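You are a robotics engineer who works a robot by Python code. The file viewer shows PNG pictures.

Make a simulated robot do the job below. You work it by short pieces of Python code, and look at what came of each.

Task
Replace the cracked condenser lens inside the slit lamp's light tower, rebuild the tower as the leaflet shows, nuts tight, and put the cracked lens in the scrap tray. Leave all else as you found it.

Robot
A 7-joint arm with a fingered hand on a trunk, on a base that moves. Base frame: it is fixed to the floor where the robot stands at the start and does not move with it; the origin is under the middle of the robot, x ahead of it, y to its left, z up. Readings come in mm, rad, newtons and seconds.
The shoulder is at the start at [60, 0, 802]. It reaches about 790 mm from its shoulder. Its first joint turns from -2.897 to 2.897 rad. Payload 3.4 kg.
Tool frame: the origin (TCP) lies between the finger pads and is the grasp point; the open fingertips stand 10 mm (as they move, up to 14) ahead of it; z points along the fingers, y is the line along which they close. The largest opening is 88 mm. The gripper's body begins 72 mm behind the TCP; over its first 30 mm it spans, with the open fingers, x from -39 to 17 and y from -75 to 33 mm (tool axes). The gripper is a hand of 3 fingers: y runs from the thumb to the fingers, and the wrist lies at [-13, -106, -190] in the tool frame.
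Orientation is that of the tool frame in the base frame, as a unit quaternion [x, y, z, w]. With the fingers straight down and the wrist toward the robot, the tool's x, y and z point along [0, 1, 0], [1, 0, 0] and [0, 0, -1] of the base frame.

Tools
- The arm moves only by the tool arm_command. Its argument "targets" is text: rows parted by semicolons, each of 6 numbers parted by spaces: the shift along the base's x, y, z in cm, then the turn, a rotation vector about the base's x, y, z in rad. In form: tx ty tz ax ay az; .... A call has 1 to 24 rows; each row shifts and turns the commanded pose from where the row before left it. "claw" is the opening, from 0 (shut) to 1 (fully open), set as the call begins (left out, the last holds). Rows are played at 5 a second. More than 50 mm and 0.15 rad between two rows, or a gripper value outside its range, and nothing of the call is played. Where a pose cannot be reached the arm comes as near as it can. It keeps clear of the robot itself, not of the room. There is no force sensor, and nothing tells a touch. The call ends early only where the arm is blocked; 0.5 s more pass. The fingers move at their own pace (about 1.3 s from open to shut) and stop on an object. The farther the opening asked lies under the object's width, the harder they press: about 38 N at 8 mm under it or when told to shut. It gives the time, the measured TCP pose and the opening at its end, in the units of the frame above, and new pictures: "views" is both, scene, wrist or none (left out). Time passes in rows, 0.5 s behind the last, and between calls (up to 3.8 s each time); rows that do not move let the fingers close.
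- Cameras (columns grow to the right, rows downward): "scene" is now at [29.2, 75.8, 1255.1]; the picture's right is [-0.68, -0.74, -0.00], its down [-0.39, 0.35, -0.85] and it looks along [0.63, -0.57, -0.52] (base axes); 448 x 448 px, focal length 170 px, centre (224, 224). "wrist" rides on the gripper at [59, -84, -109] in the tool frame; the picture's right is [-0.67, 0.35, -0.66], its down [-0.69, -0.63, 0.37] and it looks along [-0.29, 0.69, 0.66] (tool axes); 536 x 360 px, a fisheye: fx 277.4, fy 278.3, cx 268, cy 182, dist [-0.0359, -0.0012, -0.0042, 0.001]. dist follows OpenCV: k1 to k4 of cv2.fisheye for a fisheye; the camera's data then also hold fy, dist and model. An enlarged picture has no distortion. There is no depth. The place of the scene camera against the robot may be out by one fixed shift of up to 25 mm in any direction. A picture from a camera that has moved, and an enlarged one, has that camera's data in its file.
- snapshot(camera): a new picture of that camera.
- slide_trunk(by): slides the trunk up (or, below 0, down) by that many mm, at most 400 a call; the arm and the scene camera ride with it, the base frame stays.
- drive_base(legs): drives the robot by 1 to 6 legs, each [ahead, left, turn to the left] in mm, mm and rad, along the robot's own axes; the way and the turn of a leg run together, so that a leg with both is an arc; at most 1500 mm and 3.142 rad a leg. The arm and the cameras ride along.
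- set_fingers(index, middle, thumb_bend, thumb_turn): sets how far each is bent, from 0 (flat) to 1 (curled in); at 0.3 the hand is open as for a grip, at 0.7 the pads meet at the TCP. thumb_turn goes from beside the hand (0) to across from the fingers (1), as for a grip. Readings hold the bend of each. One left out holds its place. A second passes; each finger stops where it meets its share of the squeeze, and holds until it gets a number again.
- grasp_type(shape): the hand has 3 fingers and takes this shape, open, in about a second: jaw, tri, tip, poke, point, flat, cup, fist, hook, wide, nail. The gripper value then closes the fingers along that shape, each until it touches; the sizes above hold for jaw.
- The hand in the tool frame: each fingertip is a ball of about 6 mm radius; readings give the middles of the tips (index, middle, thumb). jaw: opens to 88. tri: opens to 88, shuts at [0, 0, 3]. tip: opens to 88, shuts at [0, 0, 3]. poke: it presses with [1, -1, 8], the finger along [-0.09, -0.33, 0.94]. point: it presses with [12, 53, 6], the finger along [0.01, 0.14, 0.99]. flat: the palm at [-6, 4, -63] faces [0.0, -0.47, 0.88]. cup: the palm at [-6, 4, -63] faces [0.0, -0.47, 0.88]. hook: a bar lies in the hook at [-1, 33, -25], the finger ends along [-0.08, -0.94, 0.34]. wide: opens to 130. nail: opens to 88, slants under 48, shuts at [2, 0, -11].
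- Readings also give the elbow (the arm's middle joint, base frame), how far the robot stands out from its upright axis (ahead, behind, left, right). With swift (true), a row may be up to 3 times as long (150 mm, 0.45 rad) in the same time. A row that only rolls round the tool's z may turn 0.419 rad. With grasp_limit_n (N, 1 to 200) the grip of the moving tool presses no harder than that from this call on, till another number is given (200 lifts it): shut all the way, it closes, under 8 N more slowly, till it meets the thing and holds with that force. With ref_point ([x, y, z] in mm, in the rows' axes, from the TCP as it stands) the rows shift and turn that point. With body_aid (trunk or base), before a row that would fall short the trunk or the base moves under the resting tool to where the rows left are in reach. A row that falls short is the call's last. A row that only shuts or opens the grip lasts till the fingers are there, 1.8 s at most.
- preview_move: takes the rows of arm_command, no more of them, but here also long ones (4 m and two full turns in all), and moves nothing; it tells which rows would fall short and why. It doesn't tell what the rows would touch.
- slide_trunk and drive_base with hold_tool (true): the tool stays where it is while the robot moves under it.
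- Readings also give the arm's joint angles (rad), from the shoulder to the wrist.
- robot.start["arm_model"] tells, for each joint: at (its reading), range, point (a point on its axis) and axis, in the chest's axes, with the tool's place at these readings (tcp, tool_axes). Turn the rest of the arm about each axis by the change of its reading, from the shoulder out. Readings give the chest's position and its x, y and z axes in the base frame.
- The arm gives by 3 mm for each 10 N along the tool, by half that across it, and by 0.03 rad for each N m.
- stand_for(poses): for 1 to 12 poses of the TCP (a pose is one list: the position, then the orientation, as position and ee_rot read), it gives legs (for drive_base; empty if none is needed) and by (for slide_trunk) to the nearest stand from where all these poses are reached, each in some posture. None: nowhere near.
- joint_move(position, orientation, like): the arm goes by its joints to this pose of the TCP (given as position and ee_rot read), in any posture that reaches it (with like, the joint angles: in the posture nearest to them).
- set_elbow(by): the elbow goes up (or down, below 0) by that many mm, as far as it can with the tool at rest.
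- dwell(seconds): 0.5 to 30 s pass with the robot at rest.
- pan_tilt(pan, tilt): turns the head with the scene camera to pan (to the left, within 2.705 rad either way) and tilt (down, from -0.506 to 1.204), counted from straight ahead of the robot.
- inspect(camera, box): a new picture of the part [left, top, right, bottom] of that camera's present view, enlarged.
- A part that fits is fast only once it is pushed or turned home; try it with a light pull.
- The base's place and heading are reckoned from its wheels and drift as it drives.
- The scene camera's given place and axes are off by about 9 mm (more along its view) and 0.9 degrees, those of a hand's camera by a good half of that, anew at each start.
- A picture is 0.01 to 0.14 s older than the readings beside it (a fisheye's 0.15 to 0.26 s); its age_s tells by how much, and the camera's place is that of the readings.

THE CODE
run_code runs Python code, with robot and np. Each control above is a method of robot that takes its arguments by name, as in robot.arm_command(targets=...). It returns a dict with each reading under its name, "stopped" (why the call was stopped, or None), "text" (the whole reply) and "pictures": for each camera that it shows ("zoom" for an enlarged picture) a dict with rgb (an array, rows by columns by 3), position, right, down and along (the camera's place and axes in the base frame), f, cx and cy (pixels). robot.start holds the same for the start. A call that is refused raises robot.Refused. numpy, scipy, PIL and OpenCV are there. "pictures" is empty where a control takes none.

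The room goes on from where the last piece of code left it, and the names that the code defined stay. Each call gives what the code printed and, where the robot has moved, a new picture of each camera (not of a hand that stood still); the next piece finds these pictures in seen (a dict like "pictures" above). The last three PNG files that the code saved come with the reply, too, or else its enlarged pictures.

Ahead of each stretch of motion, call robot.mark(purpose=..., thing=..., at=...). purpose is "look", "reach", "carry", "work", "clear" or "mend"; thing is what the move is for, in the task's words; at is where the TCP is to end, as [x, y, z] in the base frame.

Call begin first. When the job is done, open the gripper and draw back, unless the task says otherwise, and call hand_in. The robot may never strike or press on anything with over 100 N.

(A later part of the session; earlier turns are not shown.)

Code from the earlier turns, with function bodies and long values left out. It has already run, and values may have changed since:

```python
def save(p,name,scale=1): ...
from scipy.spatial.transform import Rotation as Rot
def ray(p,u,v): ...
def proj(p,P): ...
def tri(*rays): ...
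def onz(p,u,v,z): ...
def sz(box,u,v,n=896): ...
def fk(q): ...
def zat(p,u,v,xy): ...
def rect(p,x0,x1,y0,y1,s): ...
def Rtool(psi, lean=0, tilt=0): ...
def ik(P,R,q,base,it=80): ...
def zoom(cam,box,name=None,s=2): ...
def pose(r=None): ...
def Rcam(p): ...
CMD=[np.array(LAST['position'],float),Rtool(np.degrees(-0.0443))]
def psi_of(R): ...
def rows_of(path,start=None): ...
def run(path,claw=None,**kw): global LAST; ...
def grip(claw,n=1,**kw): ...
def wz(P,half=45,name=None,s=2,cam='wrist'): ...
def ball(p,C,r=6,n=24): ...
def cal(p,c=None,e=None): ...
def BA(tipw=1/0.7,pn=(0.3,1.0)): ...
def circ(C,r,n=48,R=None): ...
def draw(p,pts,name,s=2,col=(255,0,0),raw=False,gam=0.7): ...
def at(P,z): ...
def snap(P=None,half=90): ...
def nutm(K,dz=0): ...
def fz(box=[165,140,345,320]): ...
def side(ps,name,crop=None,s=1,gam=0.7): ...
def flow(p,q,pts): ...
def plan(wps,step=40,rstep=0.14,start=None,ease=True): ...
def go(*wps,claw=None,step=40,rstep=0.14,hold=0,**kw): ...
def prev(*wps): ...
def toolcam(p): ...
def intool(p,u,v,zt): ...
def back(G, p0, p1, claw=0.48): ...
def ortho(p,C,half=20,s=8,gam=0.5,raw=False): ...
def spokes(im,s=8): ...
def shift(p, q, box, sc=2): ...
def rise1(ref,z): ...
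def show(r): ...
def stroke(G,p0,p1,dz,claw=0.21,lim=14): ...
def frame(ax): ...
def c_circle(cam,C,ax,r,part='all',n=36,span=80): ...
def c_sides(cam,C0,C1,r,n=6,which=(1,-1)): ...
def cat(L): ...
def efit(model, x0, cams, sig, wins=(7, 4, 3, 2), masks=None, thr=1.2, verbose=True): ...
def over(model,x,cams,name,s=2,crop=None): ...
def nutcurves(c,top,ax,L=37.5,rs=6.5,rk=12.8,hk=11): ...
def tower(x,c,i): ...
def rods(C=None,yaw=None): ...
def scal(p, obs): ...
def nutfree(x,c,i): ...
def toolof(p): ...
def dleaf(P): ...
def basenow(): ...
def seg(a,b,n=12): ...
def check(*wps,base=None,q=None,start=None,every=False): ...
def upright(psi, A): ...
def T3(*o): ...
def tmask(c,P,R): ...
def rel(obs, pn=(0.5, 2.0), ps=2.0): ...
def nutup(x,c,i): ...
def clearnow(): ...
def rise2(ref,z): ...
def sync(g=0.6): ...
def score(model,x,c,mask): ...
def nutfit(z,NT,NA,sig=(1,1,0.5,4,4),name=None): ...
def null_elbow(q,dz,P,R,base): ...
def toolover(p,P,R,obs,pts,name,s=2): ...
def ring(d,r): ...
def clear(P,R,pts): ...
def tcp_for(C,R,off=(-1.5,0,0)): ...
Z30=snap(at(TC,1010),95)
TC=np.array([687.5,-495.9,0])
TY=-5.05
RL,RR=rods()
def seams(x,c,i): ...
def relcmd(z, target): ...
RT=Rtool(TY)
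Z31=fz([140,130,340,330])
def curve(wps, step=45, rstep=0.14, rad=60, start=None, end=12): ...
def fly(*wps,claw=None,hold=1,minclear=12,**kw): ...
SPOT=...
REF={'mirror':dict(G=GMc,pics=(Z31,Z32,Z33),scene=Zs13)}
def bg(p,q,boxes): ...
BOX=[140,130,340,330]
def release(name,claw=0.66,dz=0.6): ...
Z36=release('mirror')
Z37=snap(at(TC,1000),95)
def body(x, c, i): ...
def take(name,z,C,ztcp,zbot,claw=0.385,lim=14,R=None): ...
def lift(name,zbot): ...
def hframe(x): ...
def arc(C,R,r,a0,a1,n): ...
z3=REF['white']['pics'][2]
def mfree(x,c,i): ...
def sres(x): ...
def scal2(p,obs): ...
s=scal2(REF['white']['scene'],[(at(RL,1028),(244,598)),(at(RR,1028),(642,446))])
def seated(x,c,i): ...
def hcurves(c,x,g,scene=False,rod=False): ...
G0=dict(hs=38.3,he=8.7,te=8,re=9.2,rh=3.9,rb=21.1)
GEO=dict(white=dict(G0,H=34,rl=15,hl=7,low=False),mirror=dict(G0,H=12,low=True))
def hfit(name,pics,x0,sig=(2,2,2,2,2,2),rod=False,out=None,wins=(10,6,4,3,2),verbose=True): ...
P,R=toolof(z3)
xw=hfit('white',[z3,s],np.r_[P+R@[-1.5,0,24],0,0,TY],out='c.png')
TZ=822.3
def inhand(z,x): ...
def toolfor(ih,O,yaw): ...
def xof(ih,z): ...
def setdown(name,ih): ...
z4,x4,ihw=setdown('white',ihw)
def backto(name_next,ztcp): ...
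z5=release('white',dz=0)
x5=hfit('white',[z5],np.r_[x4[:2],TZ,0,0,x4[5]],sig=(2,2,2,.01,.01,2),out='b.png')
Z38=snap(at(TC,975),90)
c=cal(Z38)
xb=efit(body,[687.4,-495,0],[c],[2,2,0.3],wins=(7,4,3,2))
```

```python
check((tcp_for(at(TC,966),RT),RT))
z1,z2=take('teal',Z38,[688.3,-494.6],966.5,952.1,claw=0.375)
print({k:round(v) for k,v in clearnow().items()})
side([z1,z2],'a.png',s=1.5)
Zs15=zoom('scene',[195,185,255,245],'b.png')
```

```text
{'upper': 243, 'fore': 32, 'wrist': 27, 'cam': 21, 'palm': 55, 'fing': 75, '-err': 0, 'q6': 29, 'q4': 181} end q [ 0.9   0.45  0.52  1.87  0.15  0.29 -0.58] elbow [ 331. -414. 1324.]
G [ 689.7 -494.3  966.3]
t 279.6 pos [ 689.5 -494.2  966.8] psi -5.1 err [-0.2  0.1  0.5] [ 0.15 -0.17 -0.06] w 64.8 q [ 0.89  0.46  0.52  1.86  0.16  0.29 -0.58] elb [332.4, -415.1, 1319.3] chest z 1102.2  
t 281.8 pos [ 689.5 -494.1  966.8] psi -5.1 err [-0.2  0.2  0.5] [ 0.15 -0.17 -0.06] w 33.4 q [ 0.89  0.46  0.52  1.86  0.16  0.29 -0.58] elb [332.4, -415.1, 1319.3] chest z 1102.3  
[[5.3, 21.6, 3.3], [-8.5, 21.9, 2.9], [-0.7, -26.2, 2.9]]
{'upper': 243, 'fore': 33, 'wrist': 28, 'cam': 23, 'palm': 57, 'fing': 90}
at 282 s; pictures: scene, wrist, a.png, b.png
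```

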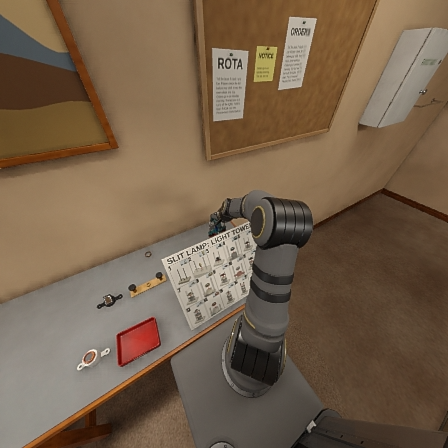

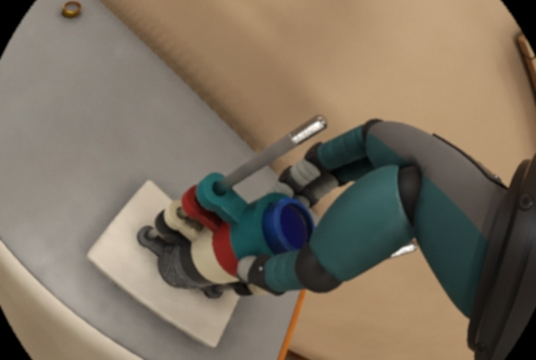

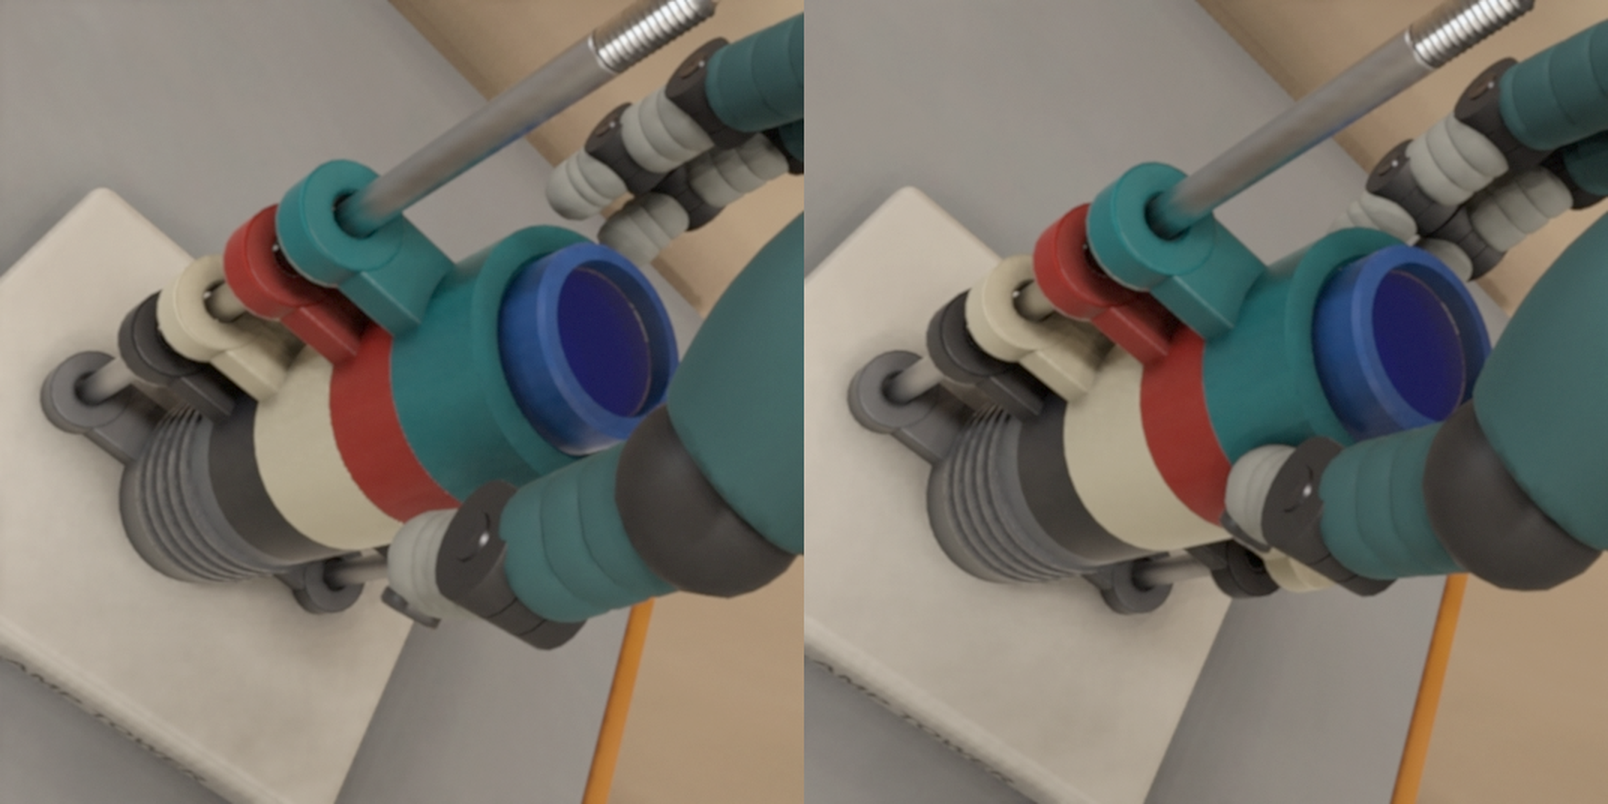

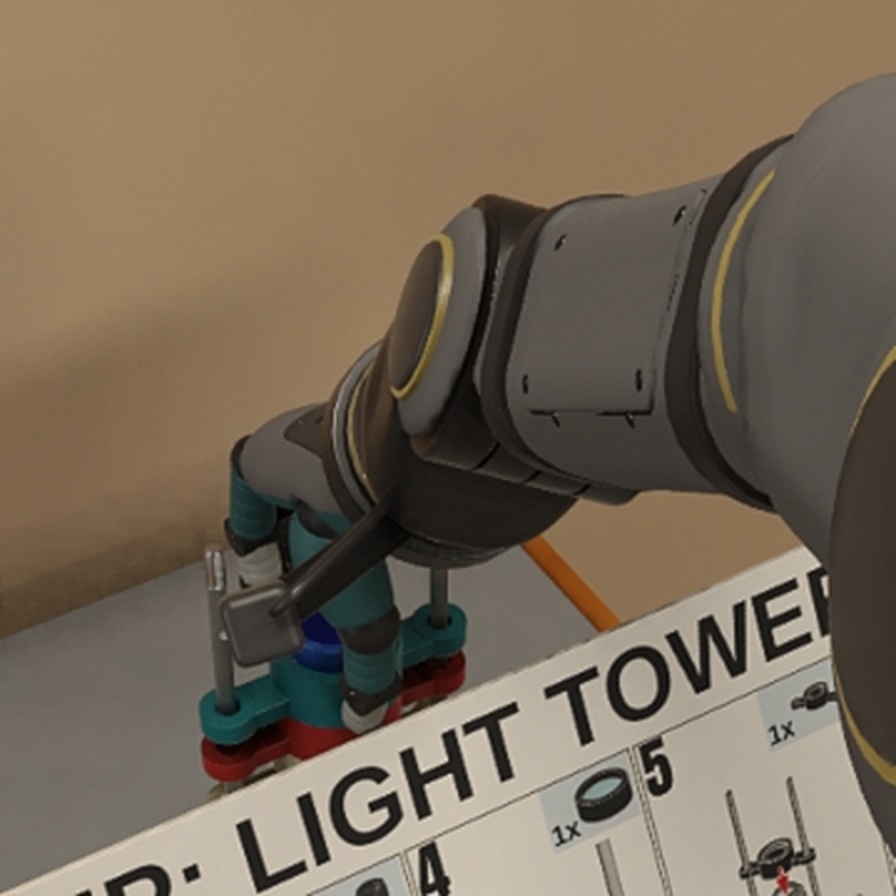

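```python
robot.mark(purpose='carry',thing='teal housing with its filter',at=list(at(SPOT['teal'],835)))
z3=lift('teal',952.1)
GEO['teal']=dict(G0,H=20,rl=15,hl=7,low=True);GEO['red']=dict(G0,H=18.2,rl=15,hl=7,low=True,he=8.5)
hfit('teal',[z1],[688.3,-494.6,952.1,0,0,TY],sig=(2,2,2,.01,.01,2),rod=True,out='c.png')
P,R=toolof(z3);xt_=hfit('teal',[z3],np.r_[P+R@[-1.5,-2,12.5],0,0,TY],sig=(2,2,1,3,3,2),out='a.png')
save(REF['teal']['scene'],'b.png',2)
```

```text
t 284.3 pos [ 688.5 -492.8 1051.2] psi -5.1 err [-1.2  1.5 -1. ] [ 0.15 -0.33 -0.06] w 33.8 q [ 0.9   0.29  0.52  1.76  0.19  0.52 -0.53] elb [309.2, -382.8, 1343.7] chest z 1102.2  
[[5.3, 21.6, 3.3], [-9.1, 22.7, 3.2], [-0.7, -26.2, 2.9]]
teal score 24.0 [ 687.01 -494.8   954.38   -0.      0.     -2.45] in tool [-1.13 -2.01 11.7 ]
teal score 23.6 [ 684.1  -495.21 1042.06   -1.96    4.51   -4.62] in tool [-2.14 -4.19  9.06]
at 284 s; pictures: scene, wrist, c.png, a.png, b.png
```

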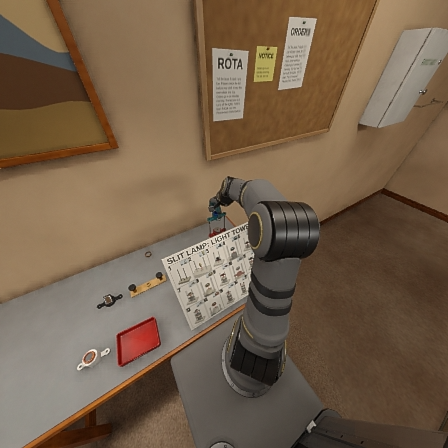

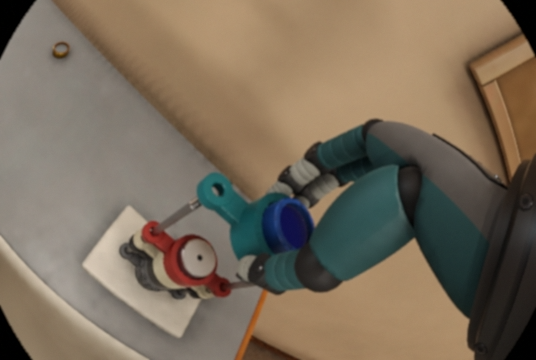

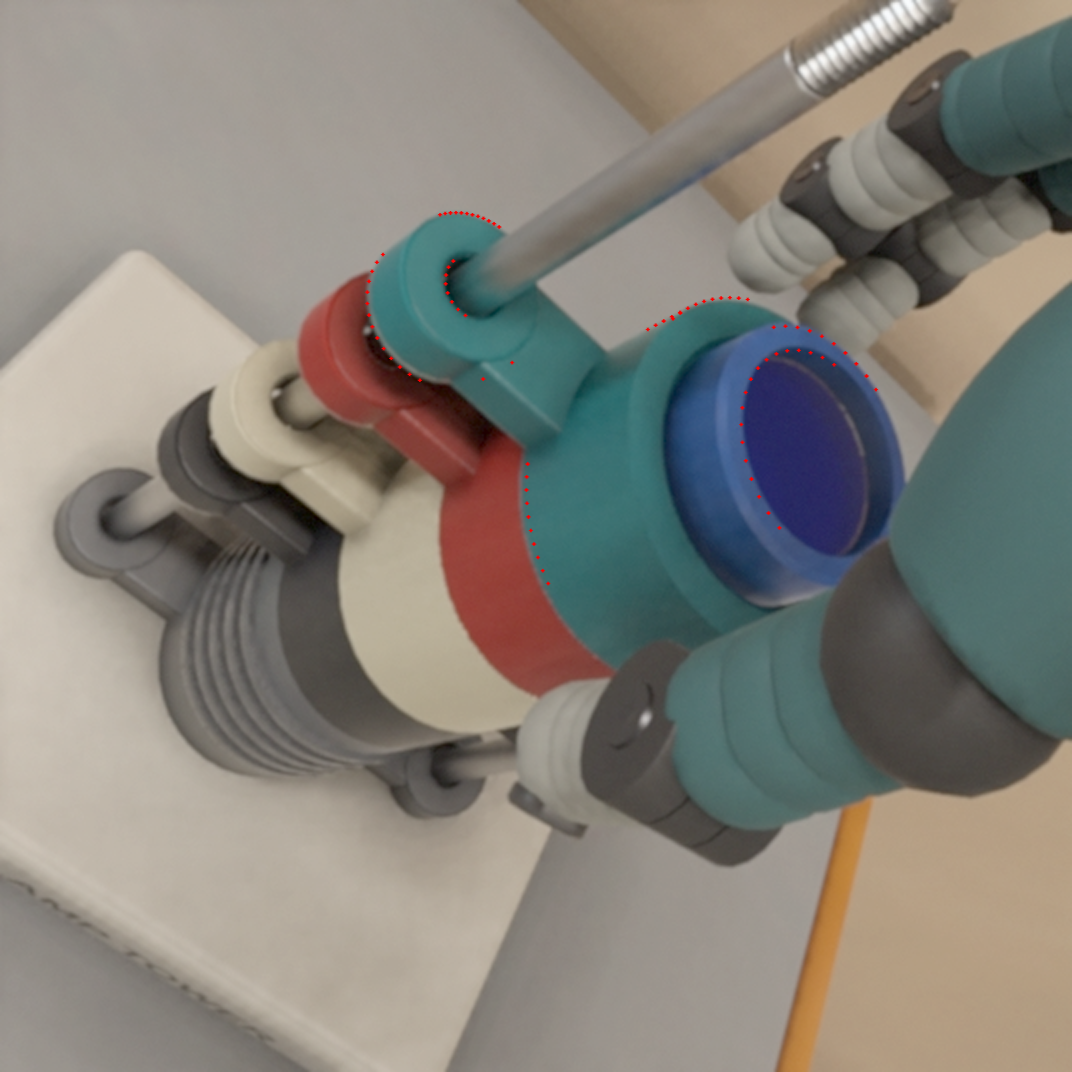

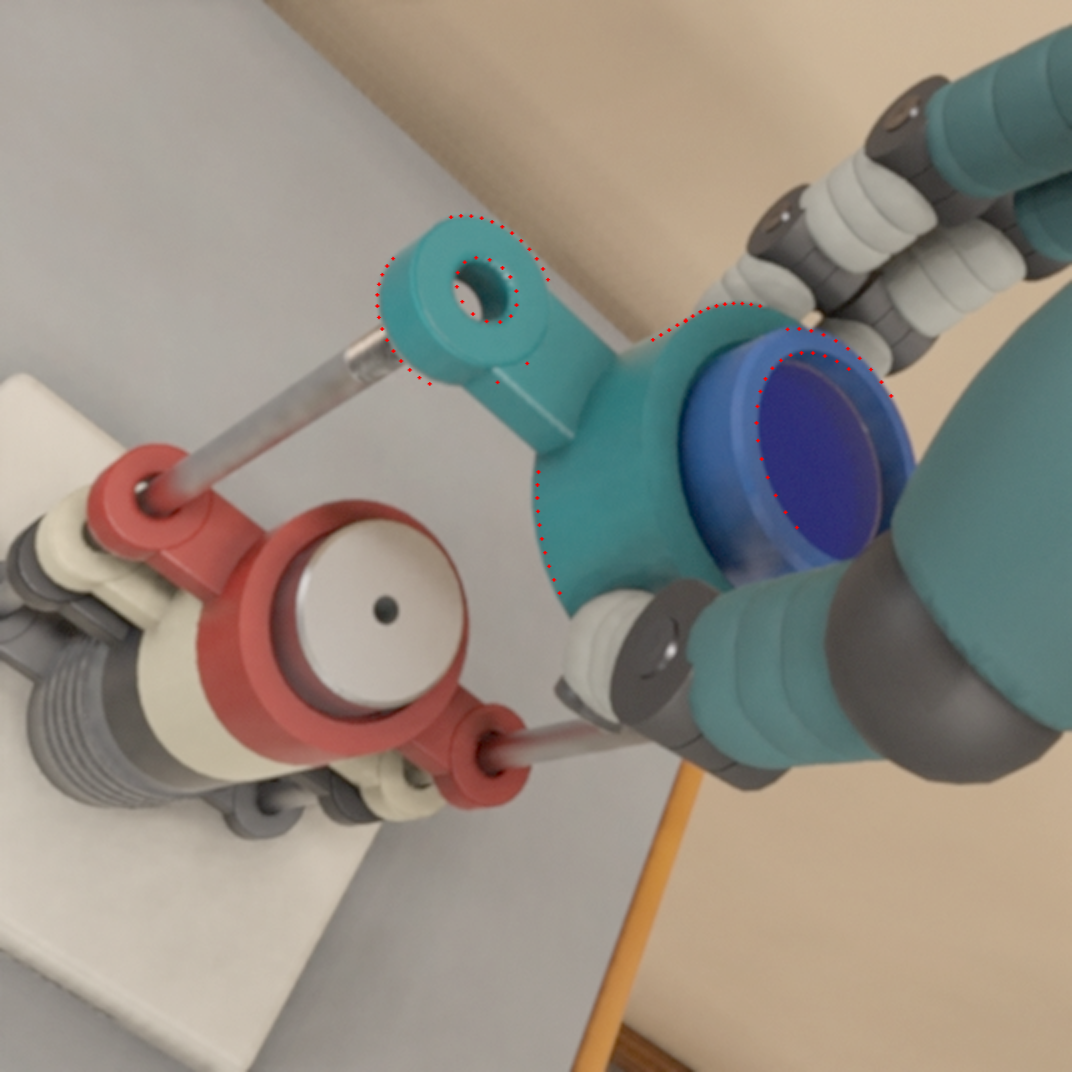

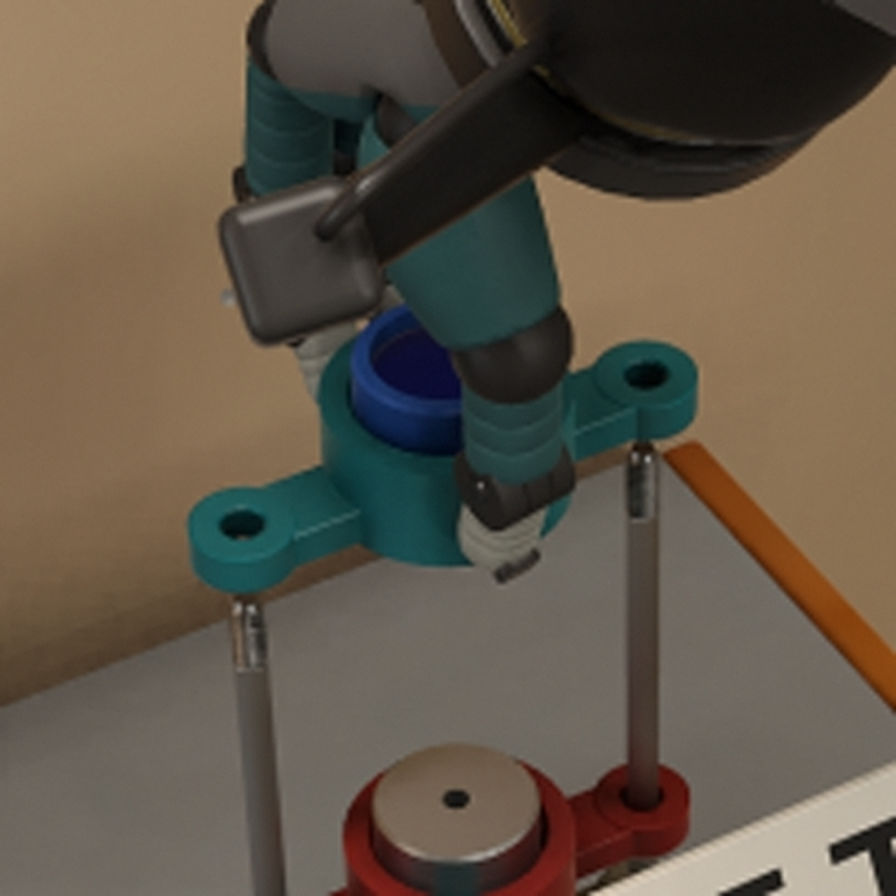

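```python
def geofit(name,pics,zbot,keys,C,out=None):
    g0=GEO[name];cams=[cal(p) for p in pics];n=len(keys)
    def m(x,c,i):
        g=dict(g0);g.update(zip(keys,x[3:3+n]));d=x[3+n+3*i:6+n+3*i]
        return hcurves(c,np.r_[x[0]+d[0],x[1]+d[1],zbot+d[2],0,0,x[2]],g,rod=True)
    x=efit(m,np.r_[C[0],C[1],TY,[g0[k] for k in keys],np.zeros(3*len(pics))],cams,[1,1,1]+[.7]*n+[.6,.6,.3]*len(pics),wins=(7,5,3,2))
    if out: over(m,x,cams,out,1.7)
    GEO[name].update(zip(keys,x[3:3+n].round(2)));print(GEO[name])
geofit('teal',[Z38,z1],952.1,['H','he','te','re','rh','rb','hl','rl'],[688.3,-494.6],'c.png')
geofit('mirror',[Z30,Z31],1006.4,['H','he','te','re','rh','rb'],[687.5,-494.5])
geofit('white',[Z37,REF['white']['pics'][0]],972.1,['H','he','te','re','rh','rb','hl','rl'],[687.8,-494.9])
P,R=toolof(z3);xt_=hfit('teal',[z3],np.r_[P+R@[-1.5,-2,12],0,0,TY],sig=(2,2,1,3,3,2))
iht=inhand(z3,xt_)
z4,x4,iht=setdown('teal',iht)
```

```text
fit [ 688.43 -494.71   -4.21   21.24    8.86    8.45    9.12    3.99   20.91    8.13   14.99    0.49    0.48    0.38   -0.44   -0.52   -0.64] sd [0.4  0.4  0.3  0.26 0.32 0.25 0.07 0.09 0.07 0.22 0.06 0.4  0.39 0.26 0.4  0.39 0.23] rms 0.37 n 176
{'hs': 38.3, 'he': np.float64(8.86), 'te': np.float64(8.45), 're': np.float64(9.12), 'rh': np.float64(3.99), 'rb': np.float64(20.91), 'H': np.float64(21.24), 'rl': np.float64(14.99), 'hl': np.float64(8.13), 'low': True}
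fit [ 686.95 -494.86   -4.66   11.95    8.18    7.44    8.98    3.13   21.21    0.3     0.47    0.11   -0.5    -0.6    -0.25] sd [0.41 0.4  0.41 0.3  0.4  0.25 0.07 0.1  0.1  0.41 0.39 0.28 0.41 0.4  0.26] rms 0.39 n 111
{'hs': 38.3, 'he': np.float64(8.18), 'te': np.float64(7.44), 're': np.float64(8.98), 'rh': np.float64(3.13), 'rb': np.float64(21.21), 'H': np.float64(11.95), 'low': True}
fit [ 687.58 -494.94   -4.4    33.53    8.67    8.15    9.29    3.96   21.21    7.72   14.93    0.21    0.14    0.24   -0.29   -0.16   -0.4 ] sd [0.4  0.4  0.34 0.25 0.39 0.27 0.07 0.09 0.08 0.21 0.05 0.4  0.39 0.25 0.4  0.39 0.22] rms 0.3 n 178
{'hs': 38.3, 'he': np.float64(8.67), 'te': np.float64(8.15), 're': np.float64(9.29), 'rh': np.float64(3.96), 'rb': np.float64(21.21), 'H': np.float64(33.53), 'rl': np.float64(14.93), 'hl': np.float64(7.72), 'low': False}
teal score 23.9 [ 687.34 -495.94 1037.36    0.7     0.69   -4.14] in tool [-2.6  -0.91 13.77]
path 19 {'upper': 162, 'fore': 136, 'wrist': 90, 'cam': 92, 'palm': 102, 'fing': 63, 'reach': 99}
t 289.0 pos [612.4  68.4 840.9] psi -6.2 err [-0.6  0.9 -1.2] [ 0.12 -0.33 -0.16] w 33.8 q [-0.67  0.97  0.44  1.48 -1.41  0.88  1.99] elb [414.8, -160.9, 1220.3] chest z 1101.9  
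teal score 24.1 [611.67  66.55 826.03   2.82  -1.85  -4.01] in tool [-2.24 -0.54 14.18]
at 289 s; pictures: scene, wrist, c.png, a.png
```

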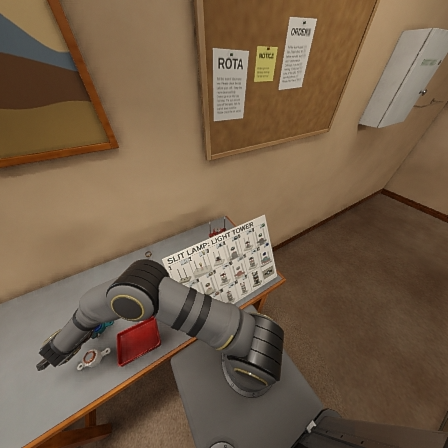

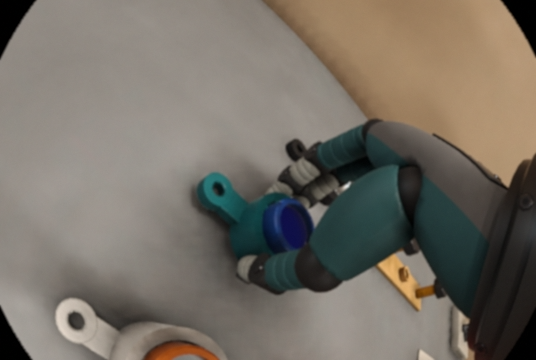

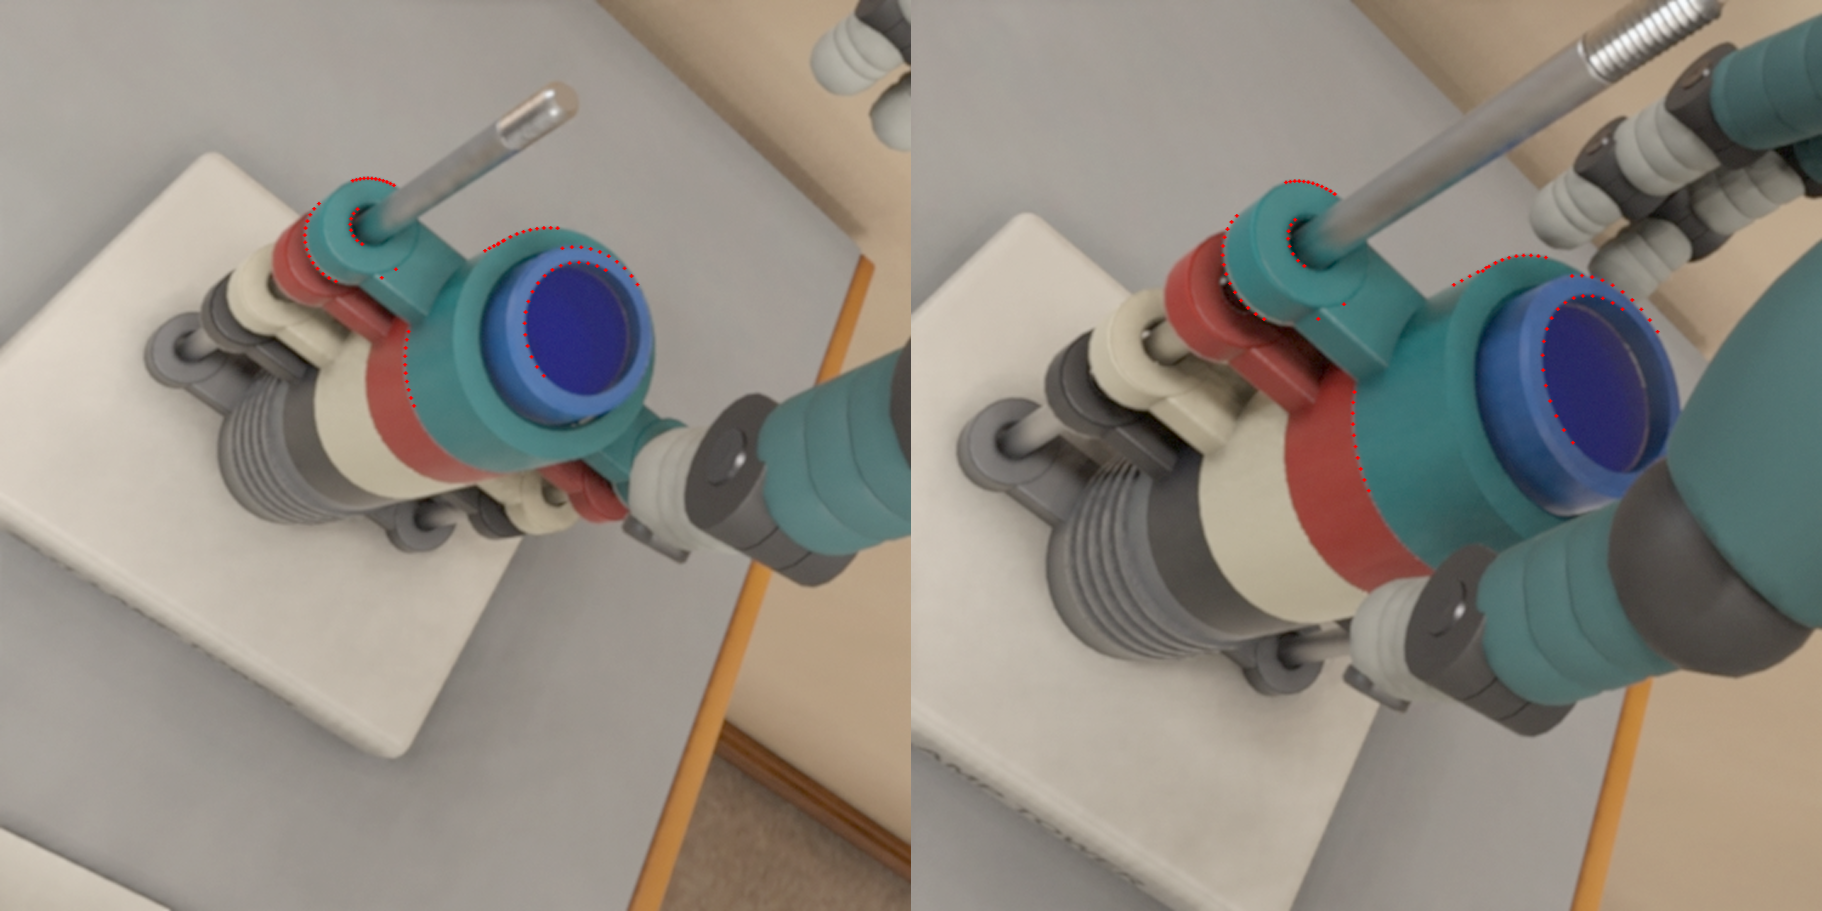

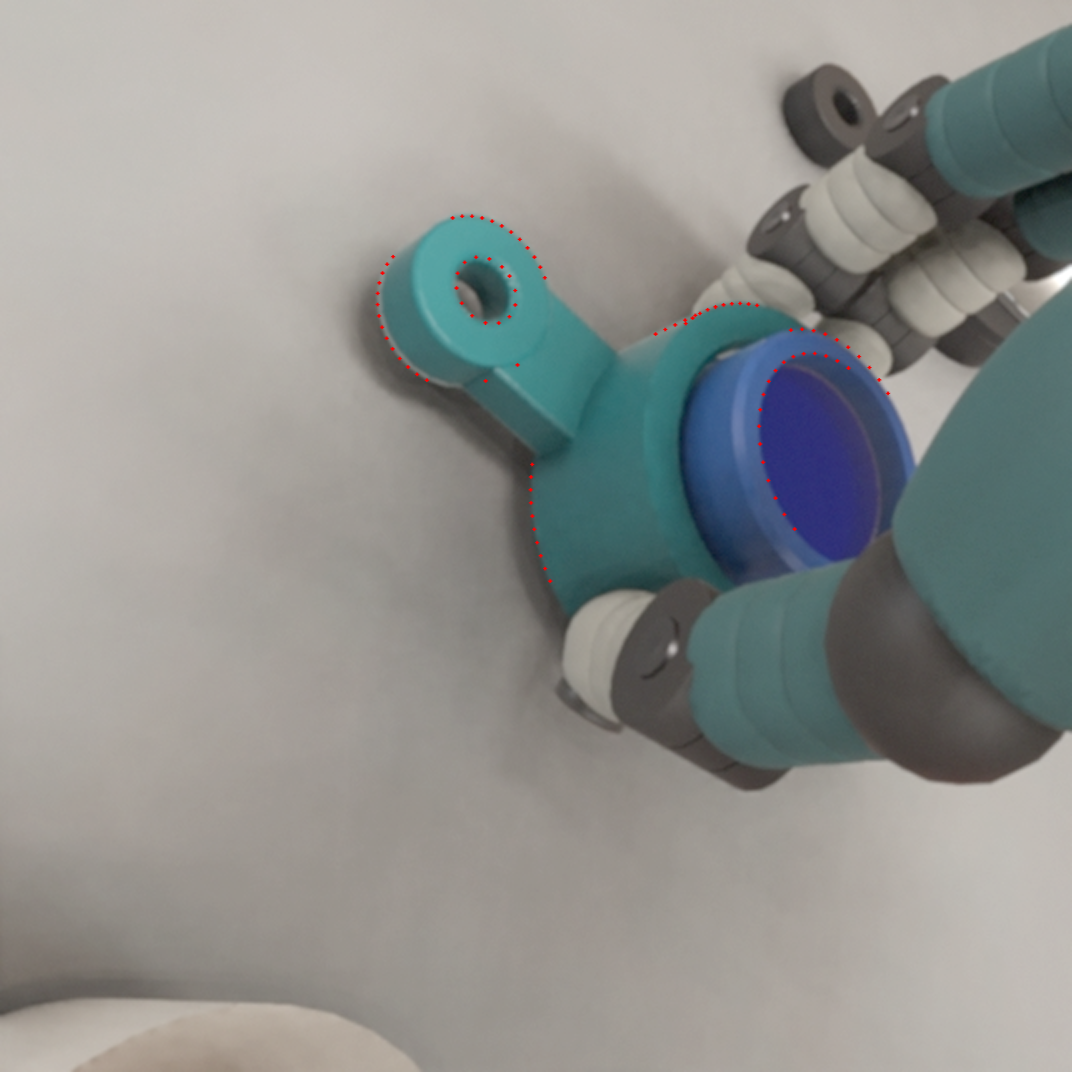

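```python
go((CMD[0]-[0,0,5.5],CMD[1]),step=3)
z5=release('teal',dz=0)
x5=hfit('teal',[z5],np.r_[x4[:2],TZ,0,0,x4[5]],sig=(2,2,2,.01,.01,2),out='b.png');REF['teal']['x']=x5
RT3=Rtool(TY,0,-3)
def backto(name_next,ztcp,R=RT,zend=1045,claw=0.7):
    G=tcp_for(at(TC,ztcp),R);robot.mark(purpose='reach',thing=name_next,at=list(G));P=CMD[0]
    fly((P+[0,0,90],CMD[1]),([(690+2*P[0])/3,max(P[1]-25,-70),1030],R),([690,-130,1070],R),([688,-470,1065],R),(at(G,zend),R),claw=claw)
backto('red housing',946.5,RT3,1010)
Z39=snap(at(TC,955),90);SEAM=[933.8,909.5];TOP=951.8
c=cal(Z39);xb=efit(body,[687.4,-495,0],[c],[2,2,0.3],wins=(7,4,3,2));over(body,xb,[c],'a.png')
check((tcp_for(at(TC,946.5),RT3),RT3))
```

```text
t 290.0 pos [613.9  67.7 837.3] psi -6.2 err [0.9 0.2 0.7] [ 0.12 -0.33 -0.16] w 33.8 q [-0.68  0.98  0.44  1.48 -1.41  0.88  2.  ] elb [411.1, -164.1, 1219.5] chest z 1101.9  
t 291.8 pos [613.9  67.6 837.4] psi -6.2 err [0.9 0.1 0.8] [ 0.12 -0.33 -0.16] w 58.4 q [-0.68  0.98  0.44  1.48 -1.41  0.88  2.  ] elb [411.1, -164.1, 1219.5] chest z 1101.9  
teal score 23.6 [612.82  64.93 819.35   0.    -0.    -4.7 ] in tool [-3.19 -1.14 17.67]
path 19 {'upper': 175, 'fore': 75, 'wrist': 54, 'cam': 36, 'palm': 64, 'fing': 62, 'reach': 99}
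t 297.0 pos [ 686.4 -493.5 1007.5] psi -5.2 err [-1.2  0.9 -2.5] [ 0.07 -0.14 -0.14] w 62.7 q [ 0.9   0.35  0.55  1.84  0.05  0.38 -0.46] elb [317.0, -392.8, 1336.7] chest z 1101.3  
fit [ 687.33 -494.55    0.79] sd [0.13 0.09 0.25] rms 0.74 n 48
{'upper': 243, 'fore': 15, 'wrist': 16, 'cam': 22, 'palm': 55, 'fing': 80, '-err': 0, 'q6': 20, 'q4': 186} end q [ 0.85  0.48  0.49  1.89 -0.    0.2  -0.45] elbow [ 339. -415. 1319.]
at 297 s; pictures: scene, wrist, b.png, a.png
```

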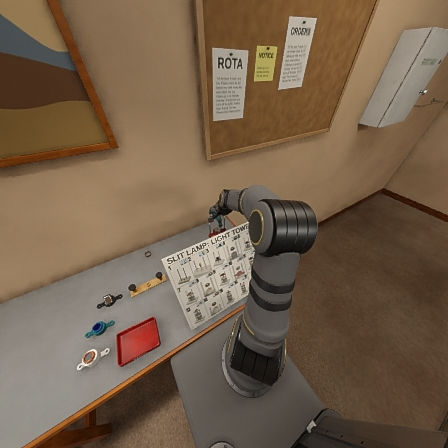

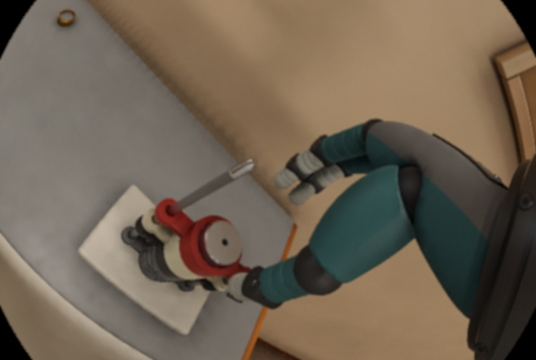

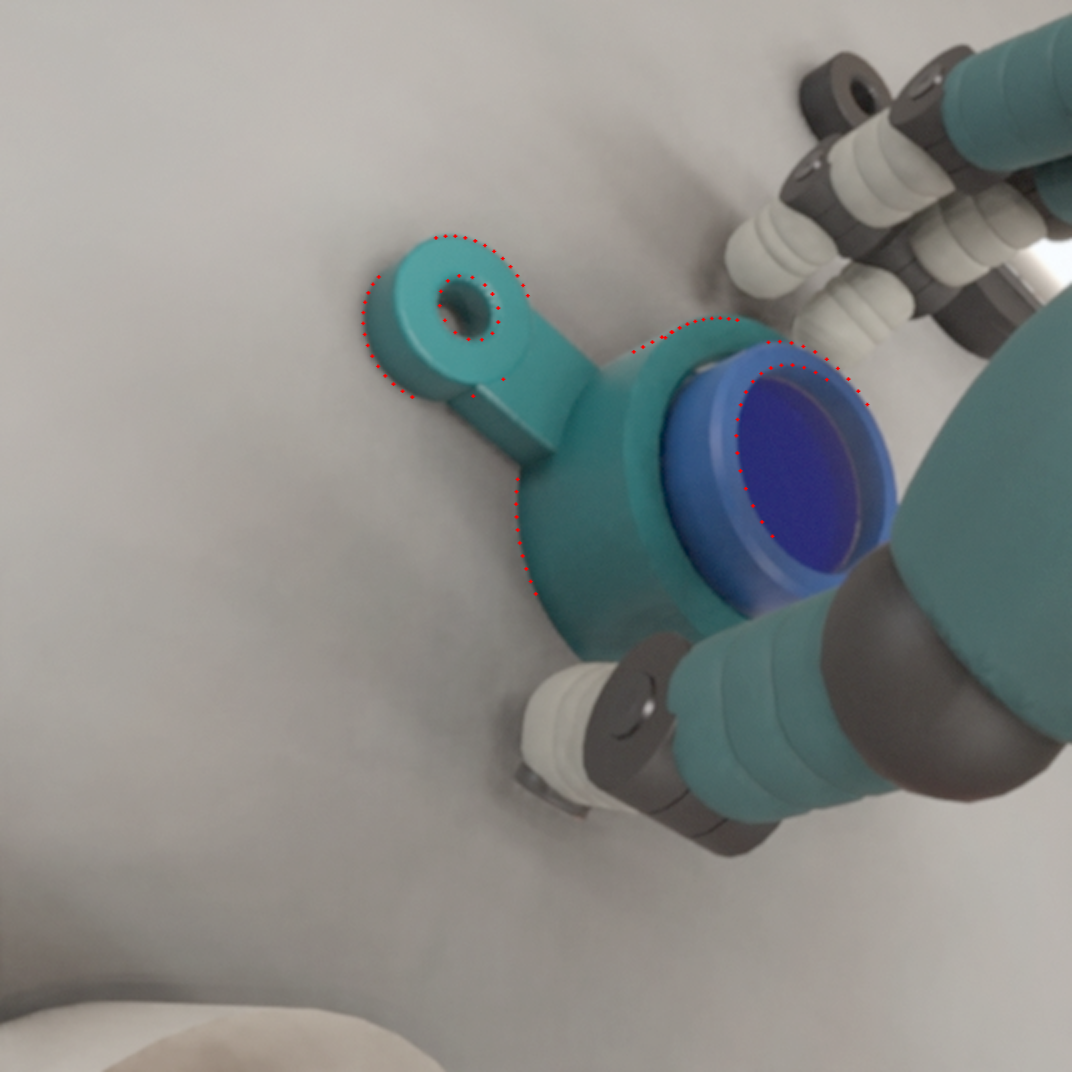

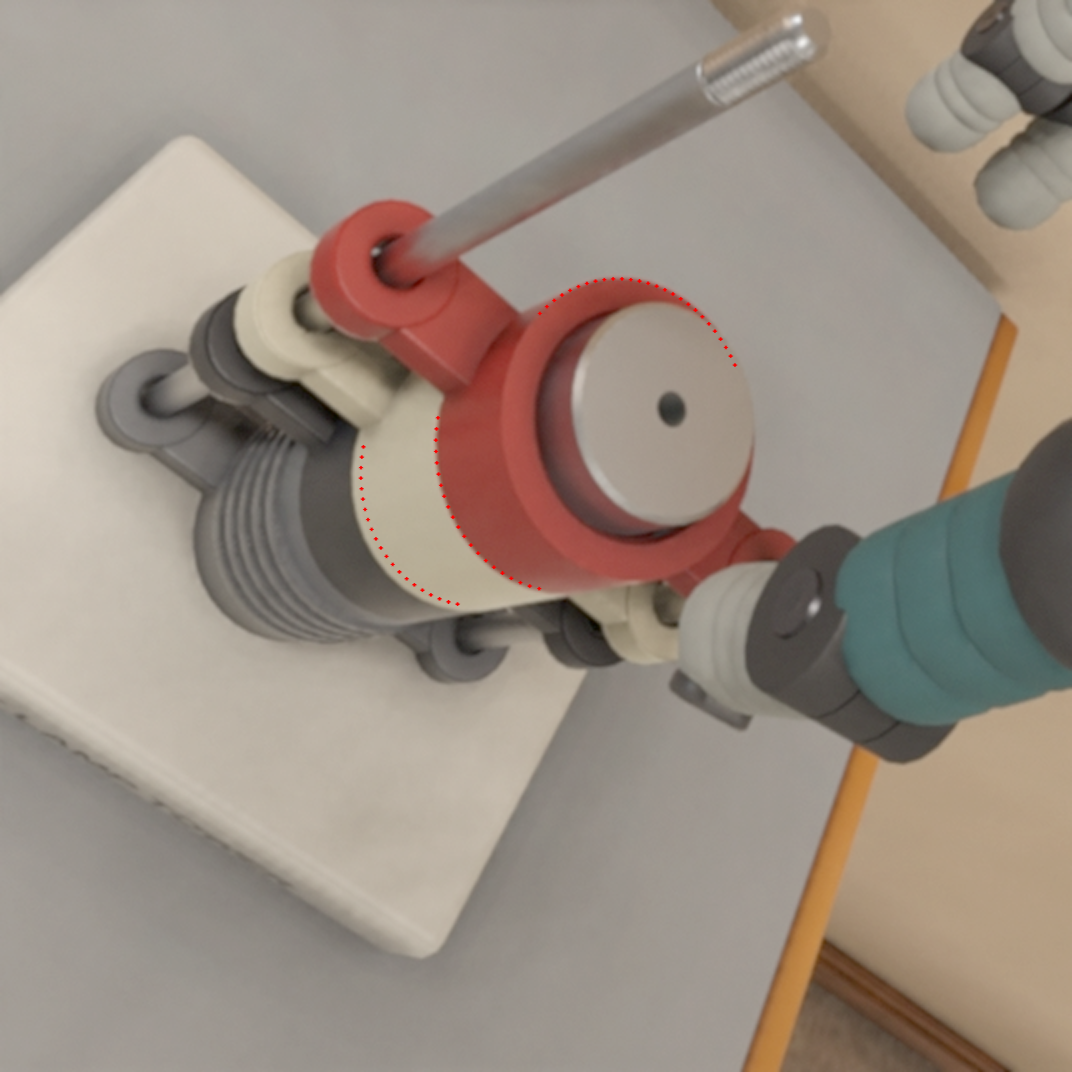

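```python
TZ=820.2
G=relcmd(Z39,tcp_for([687.2,-494.8,947.0],RT3));print(G,toolof(Z39)[0]-CMD[0])
go((G+[0,0,20],RT3,18),(G,RT3,6),hold=1)
z1=fz(BOX);print({k:round(v) for k,v in clearnow().items()})
Zr=fz([300,150,500,350]);draw(Zr,[at(RR,1028)],'a.png')
Zs16=zoom('scene',[195,185,255,245],'b.png')
x=hfit('red',[z1],[687.3,-494.7,933.8,0,0,TY],sig=(2,2,.3,.01,.01,2),rod=True,out='c.png')
```

```text
[ 689.54008041 -494.03855625  948.3612039 ] [-2.20822379  0.73068593 -1.43970783]
t 298.6 pos [ 689.1 -493.2  947. ] psi -5.2 err [-0.4  0.8 -1.4] [ 0.07 -0.14 -0.14] w 62.7 q [ 0.84  0.48  0.48  1.88  0.    0.21 -0.45] elb [338.8, -412.5, 1320.0] chest z 1101.3  
{'upper': 243, 'fore': 17, 'wrist': 18, 'cam': 30, 'palm': 60, 'fing': 100}
red score 19.8 [ 688.26 -496.76  931.92   -0.     -0.     -4.41] in tool [-1.35 -0.21 16.06]
at 299 s; pictures: scene, wrist, a.png, b.png, c.png
```

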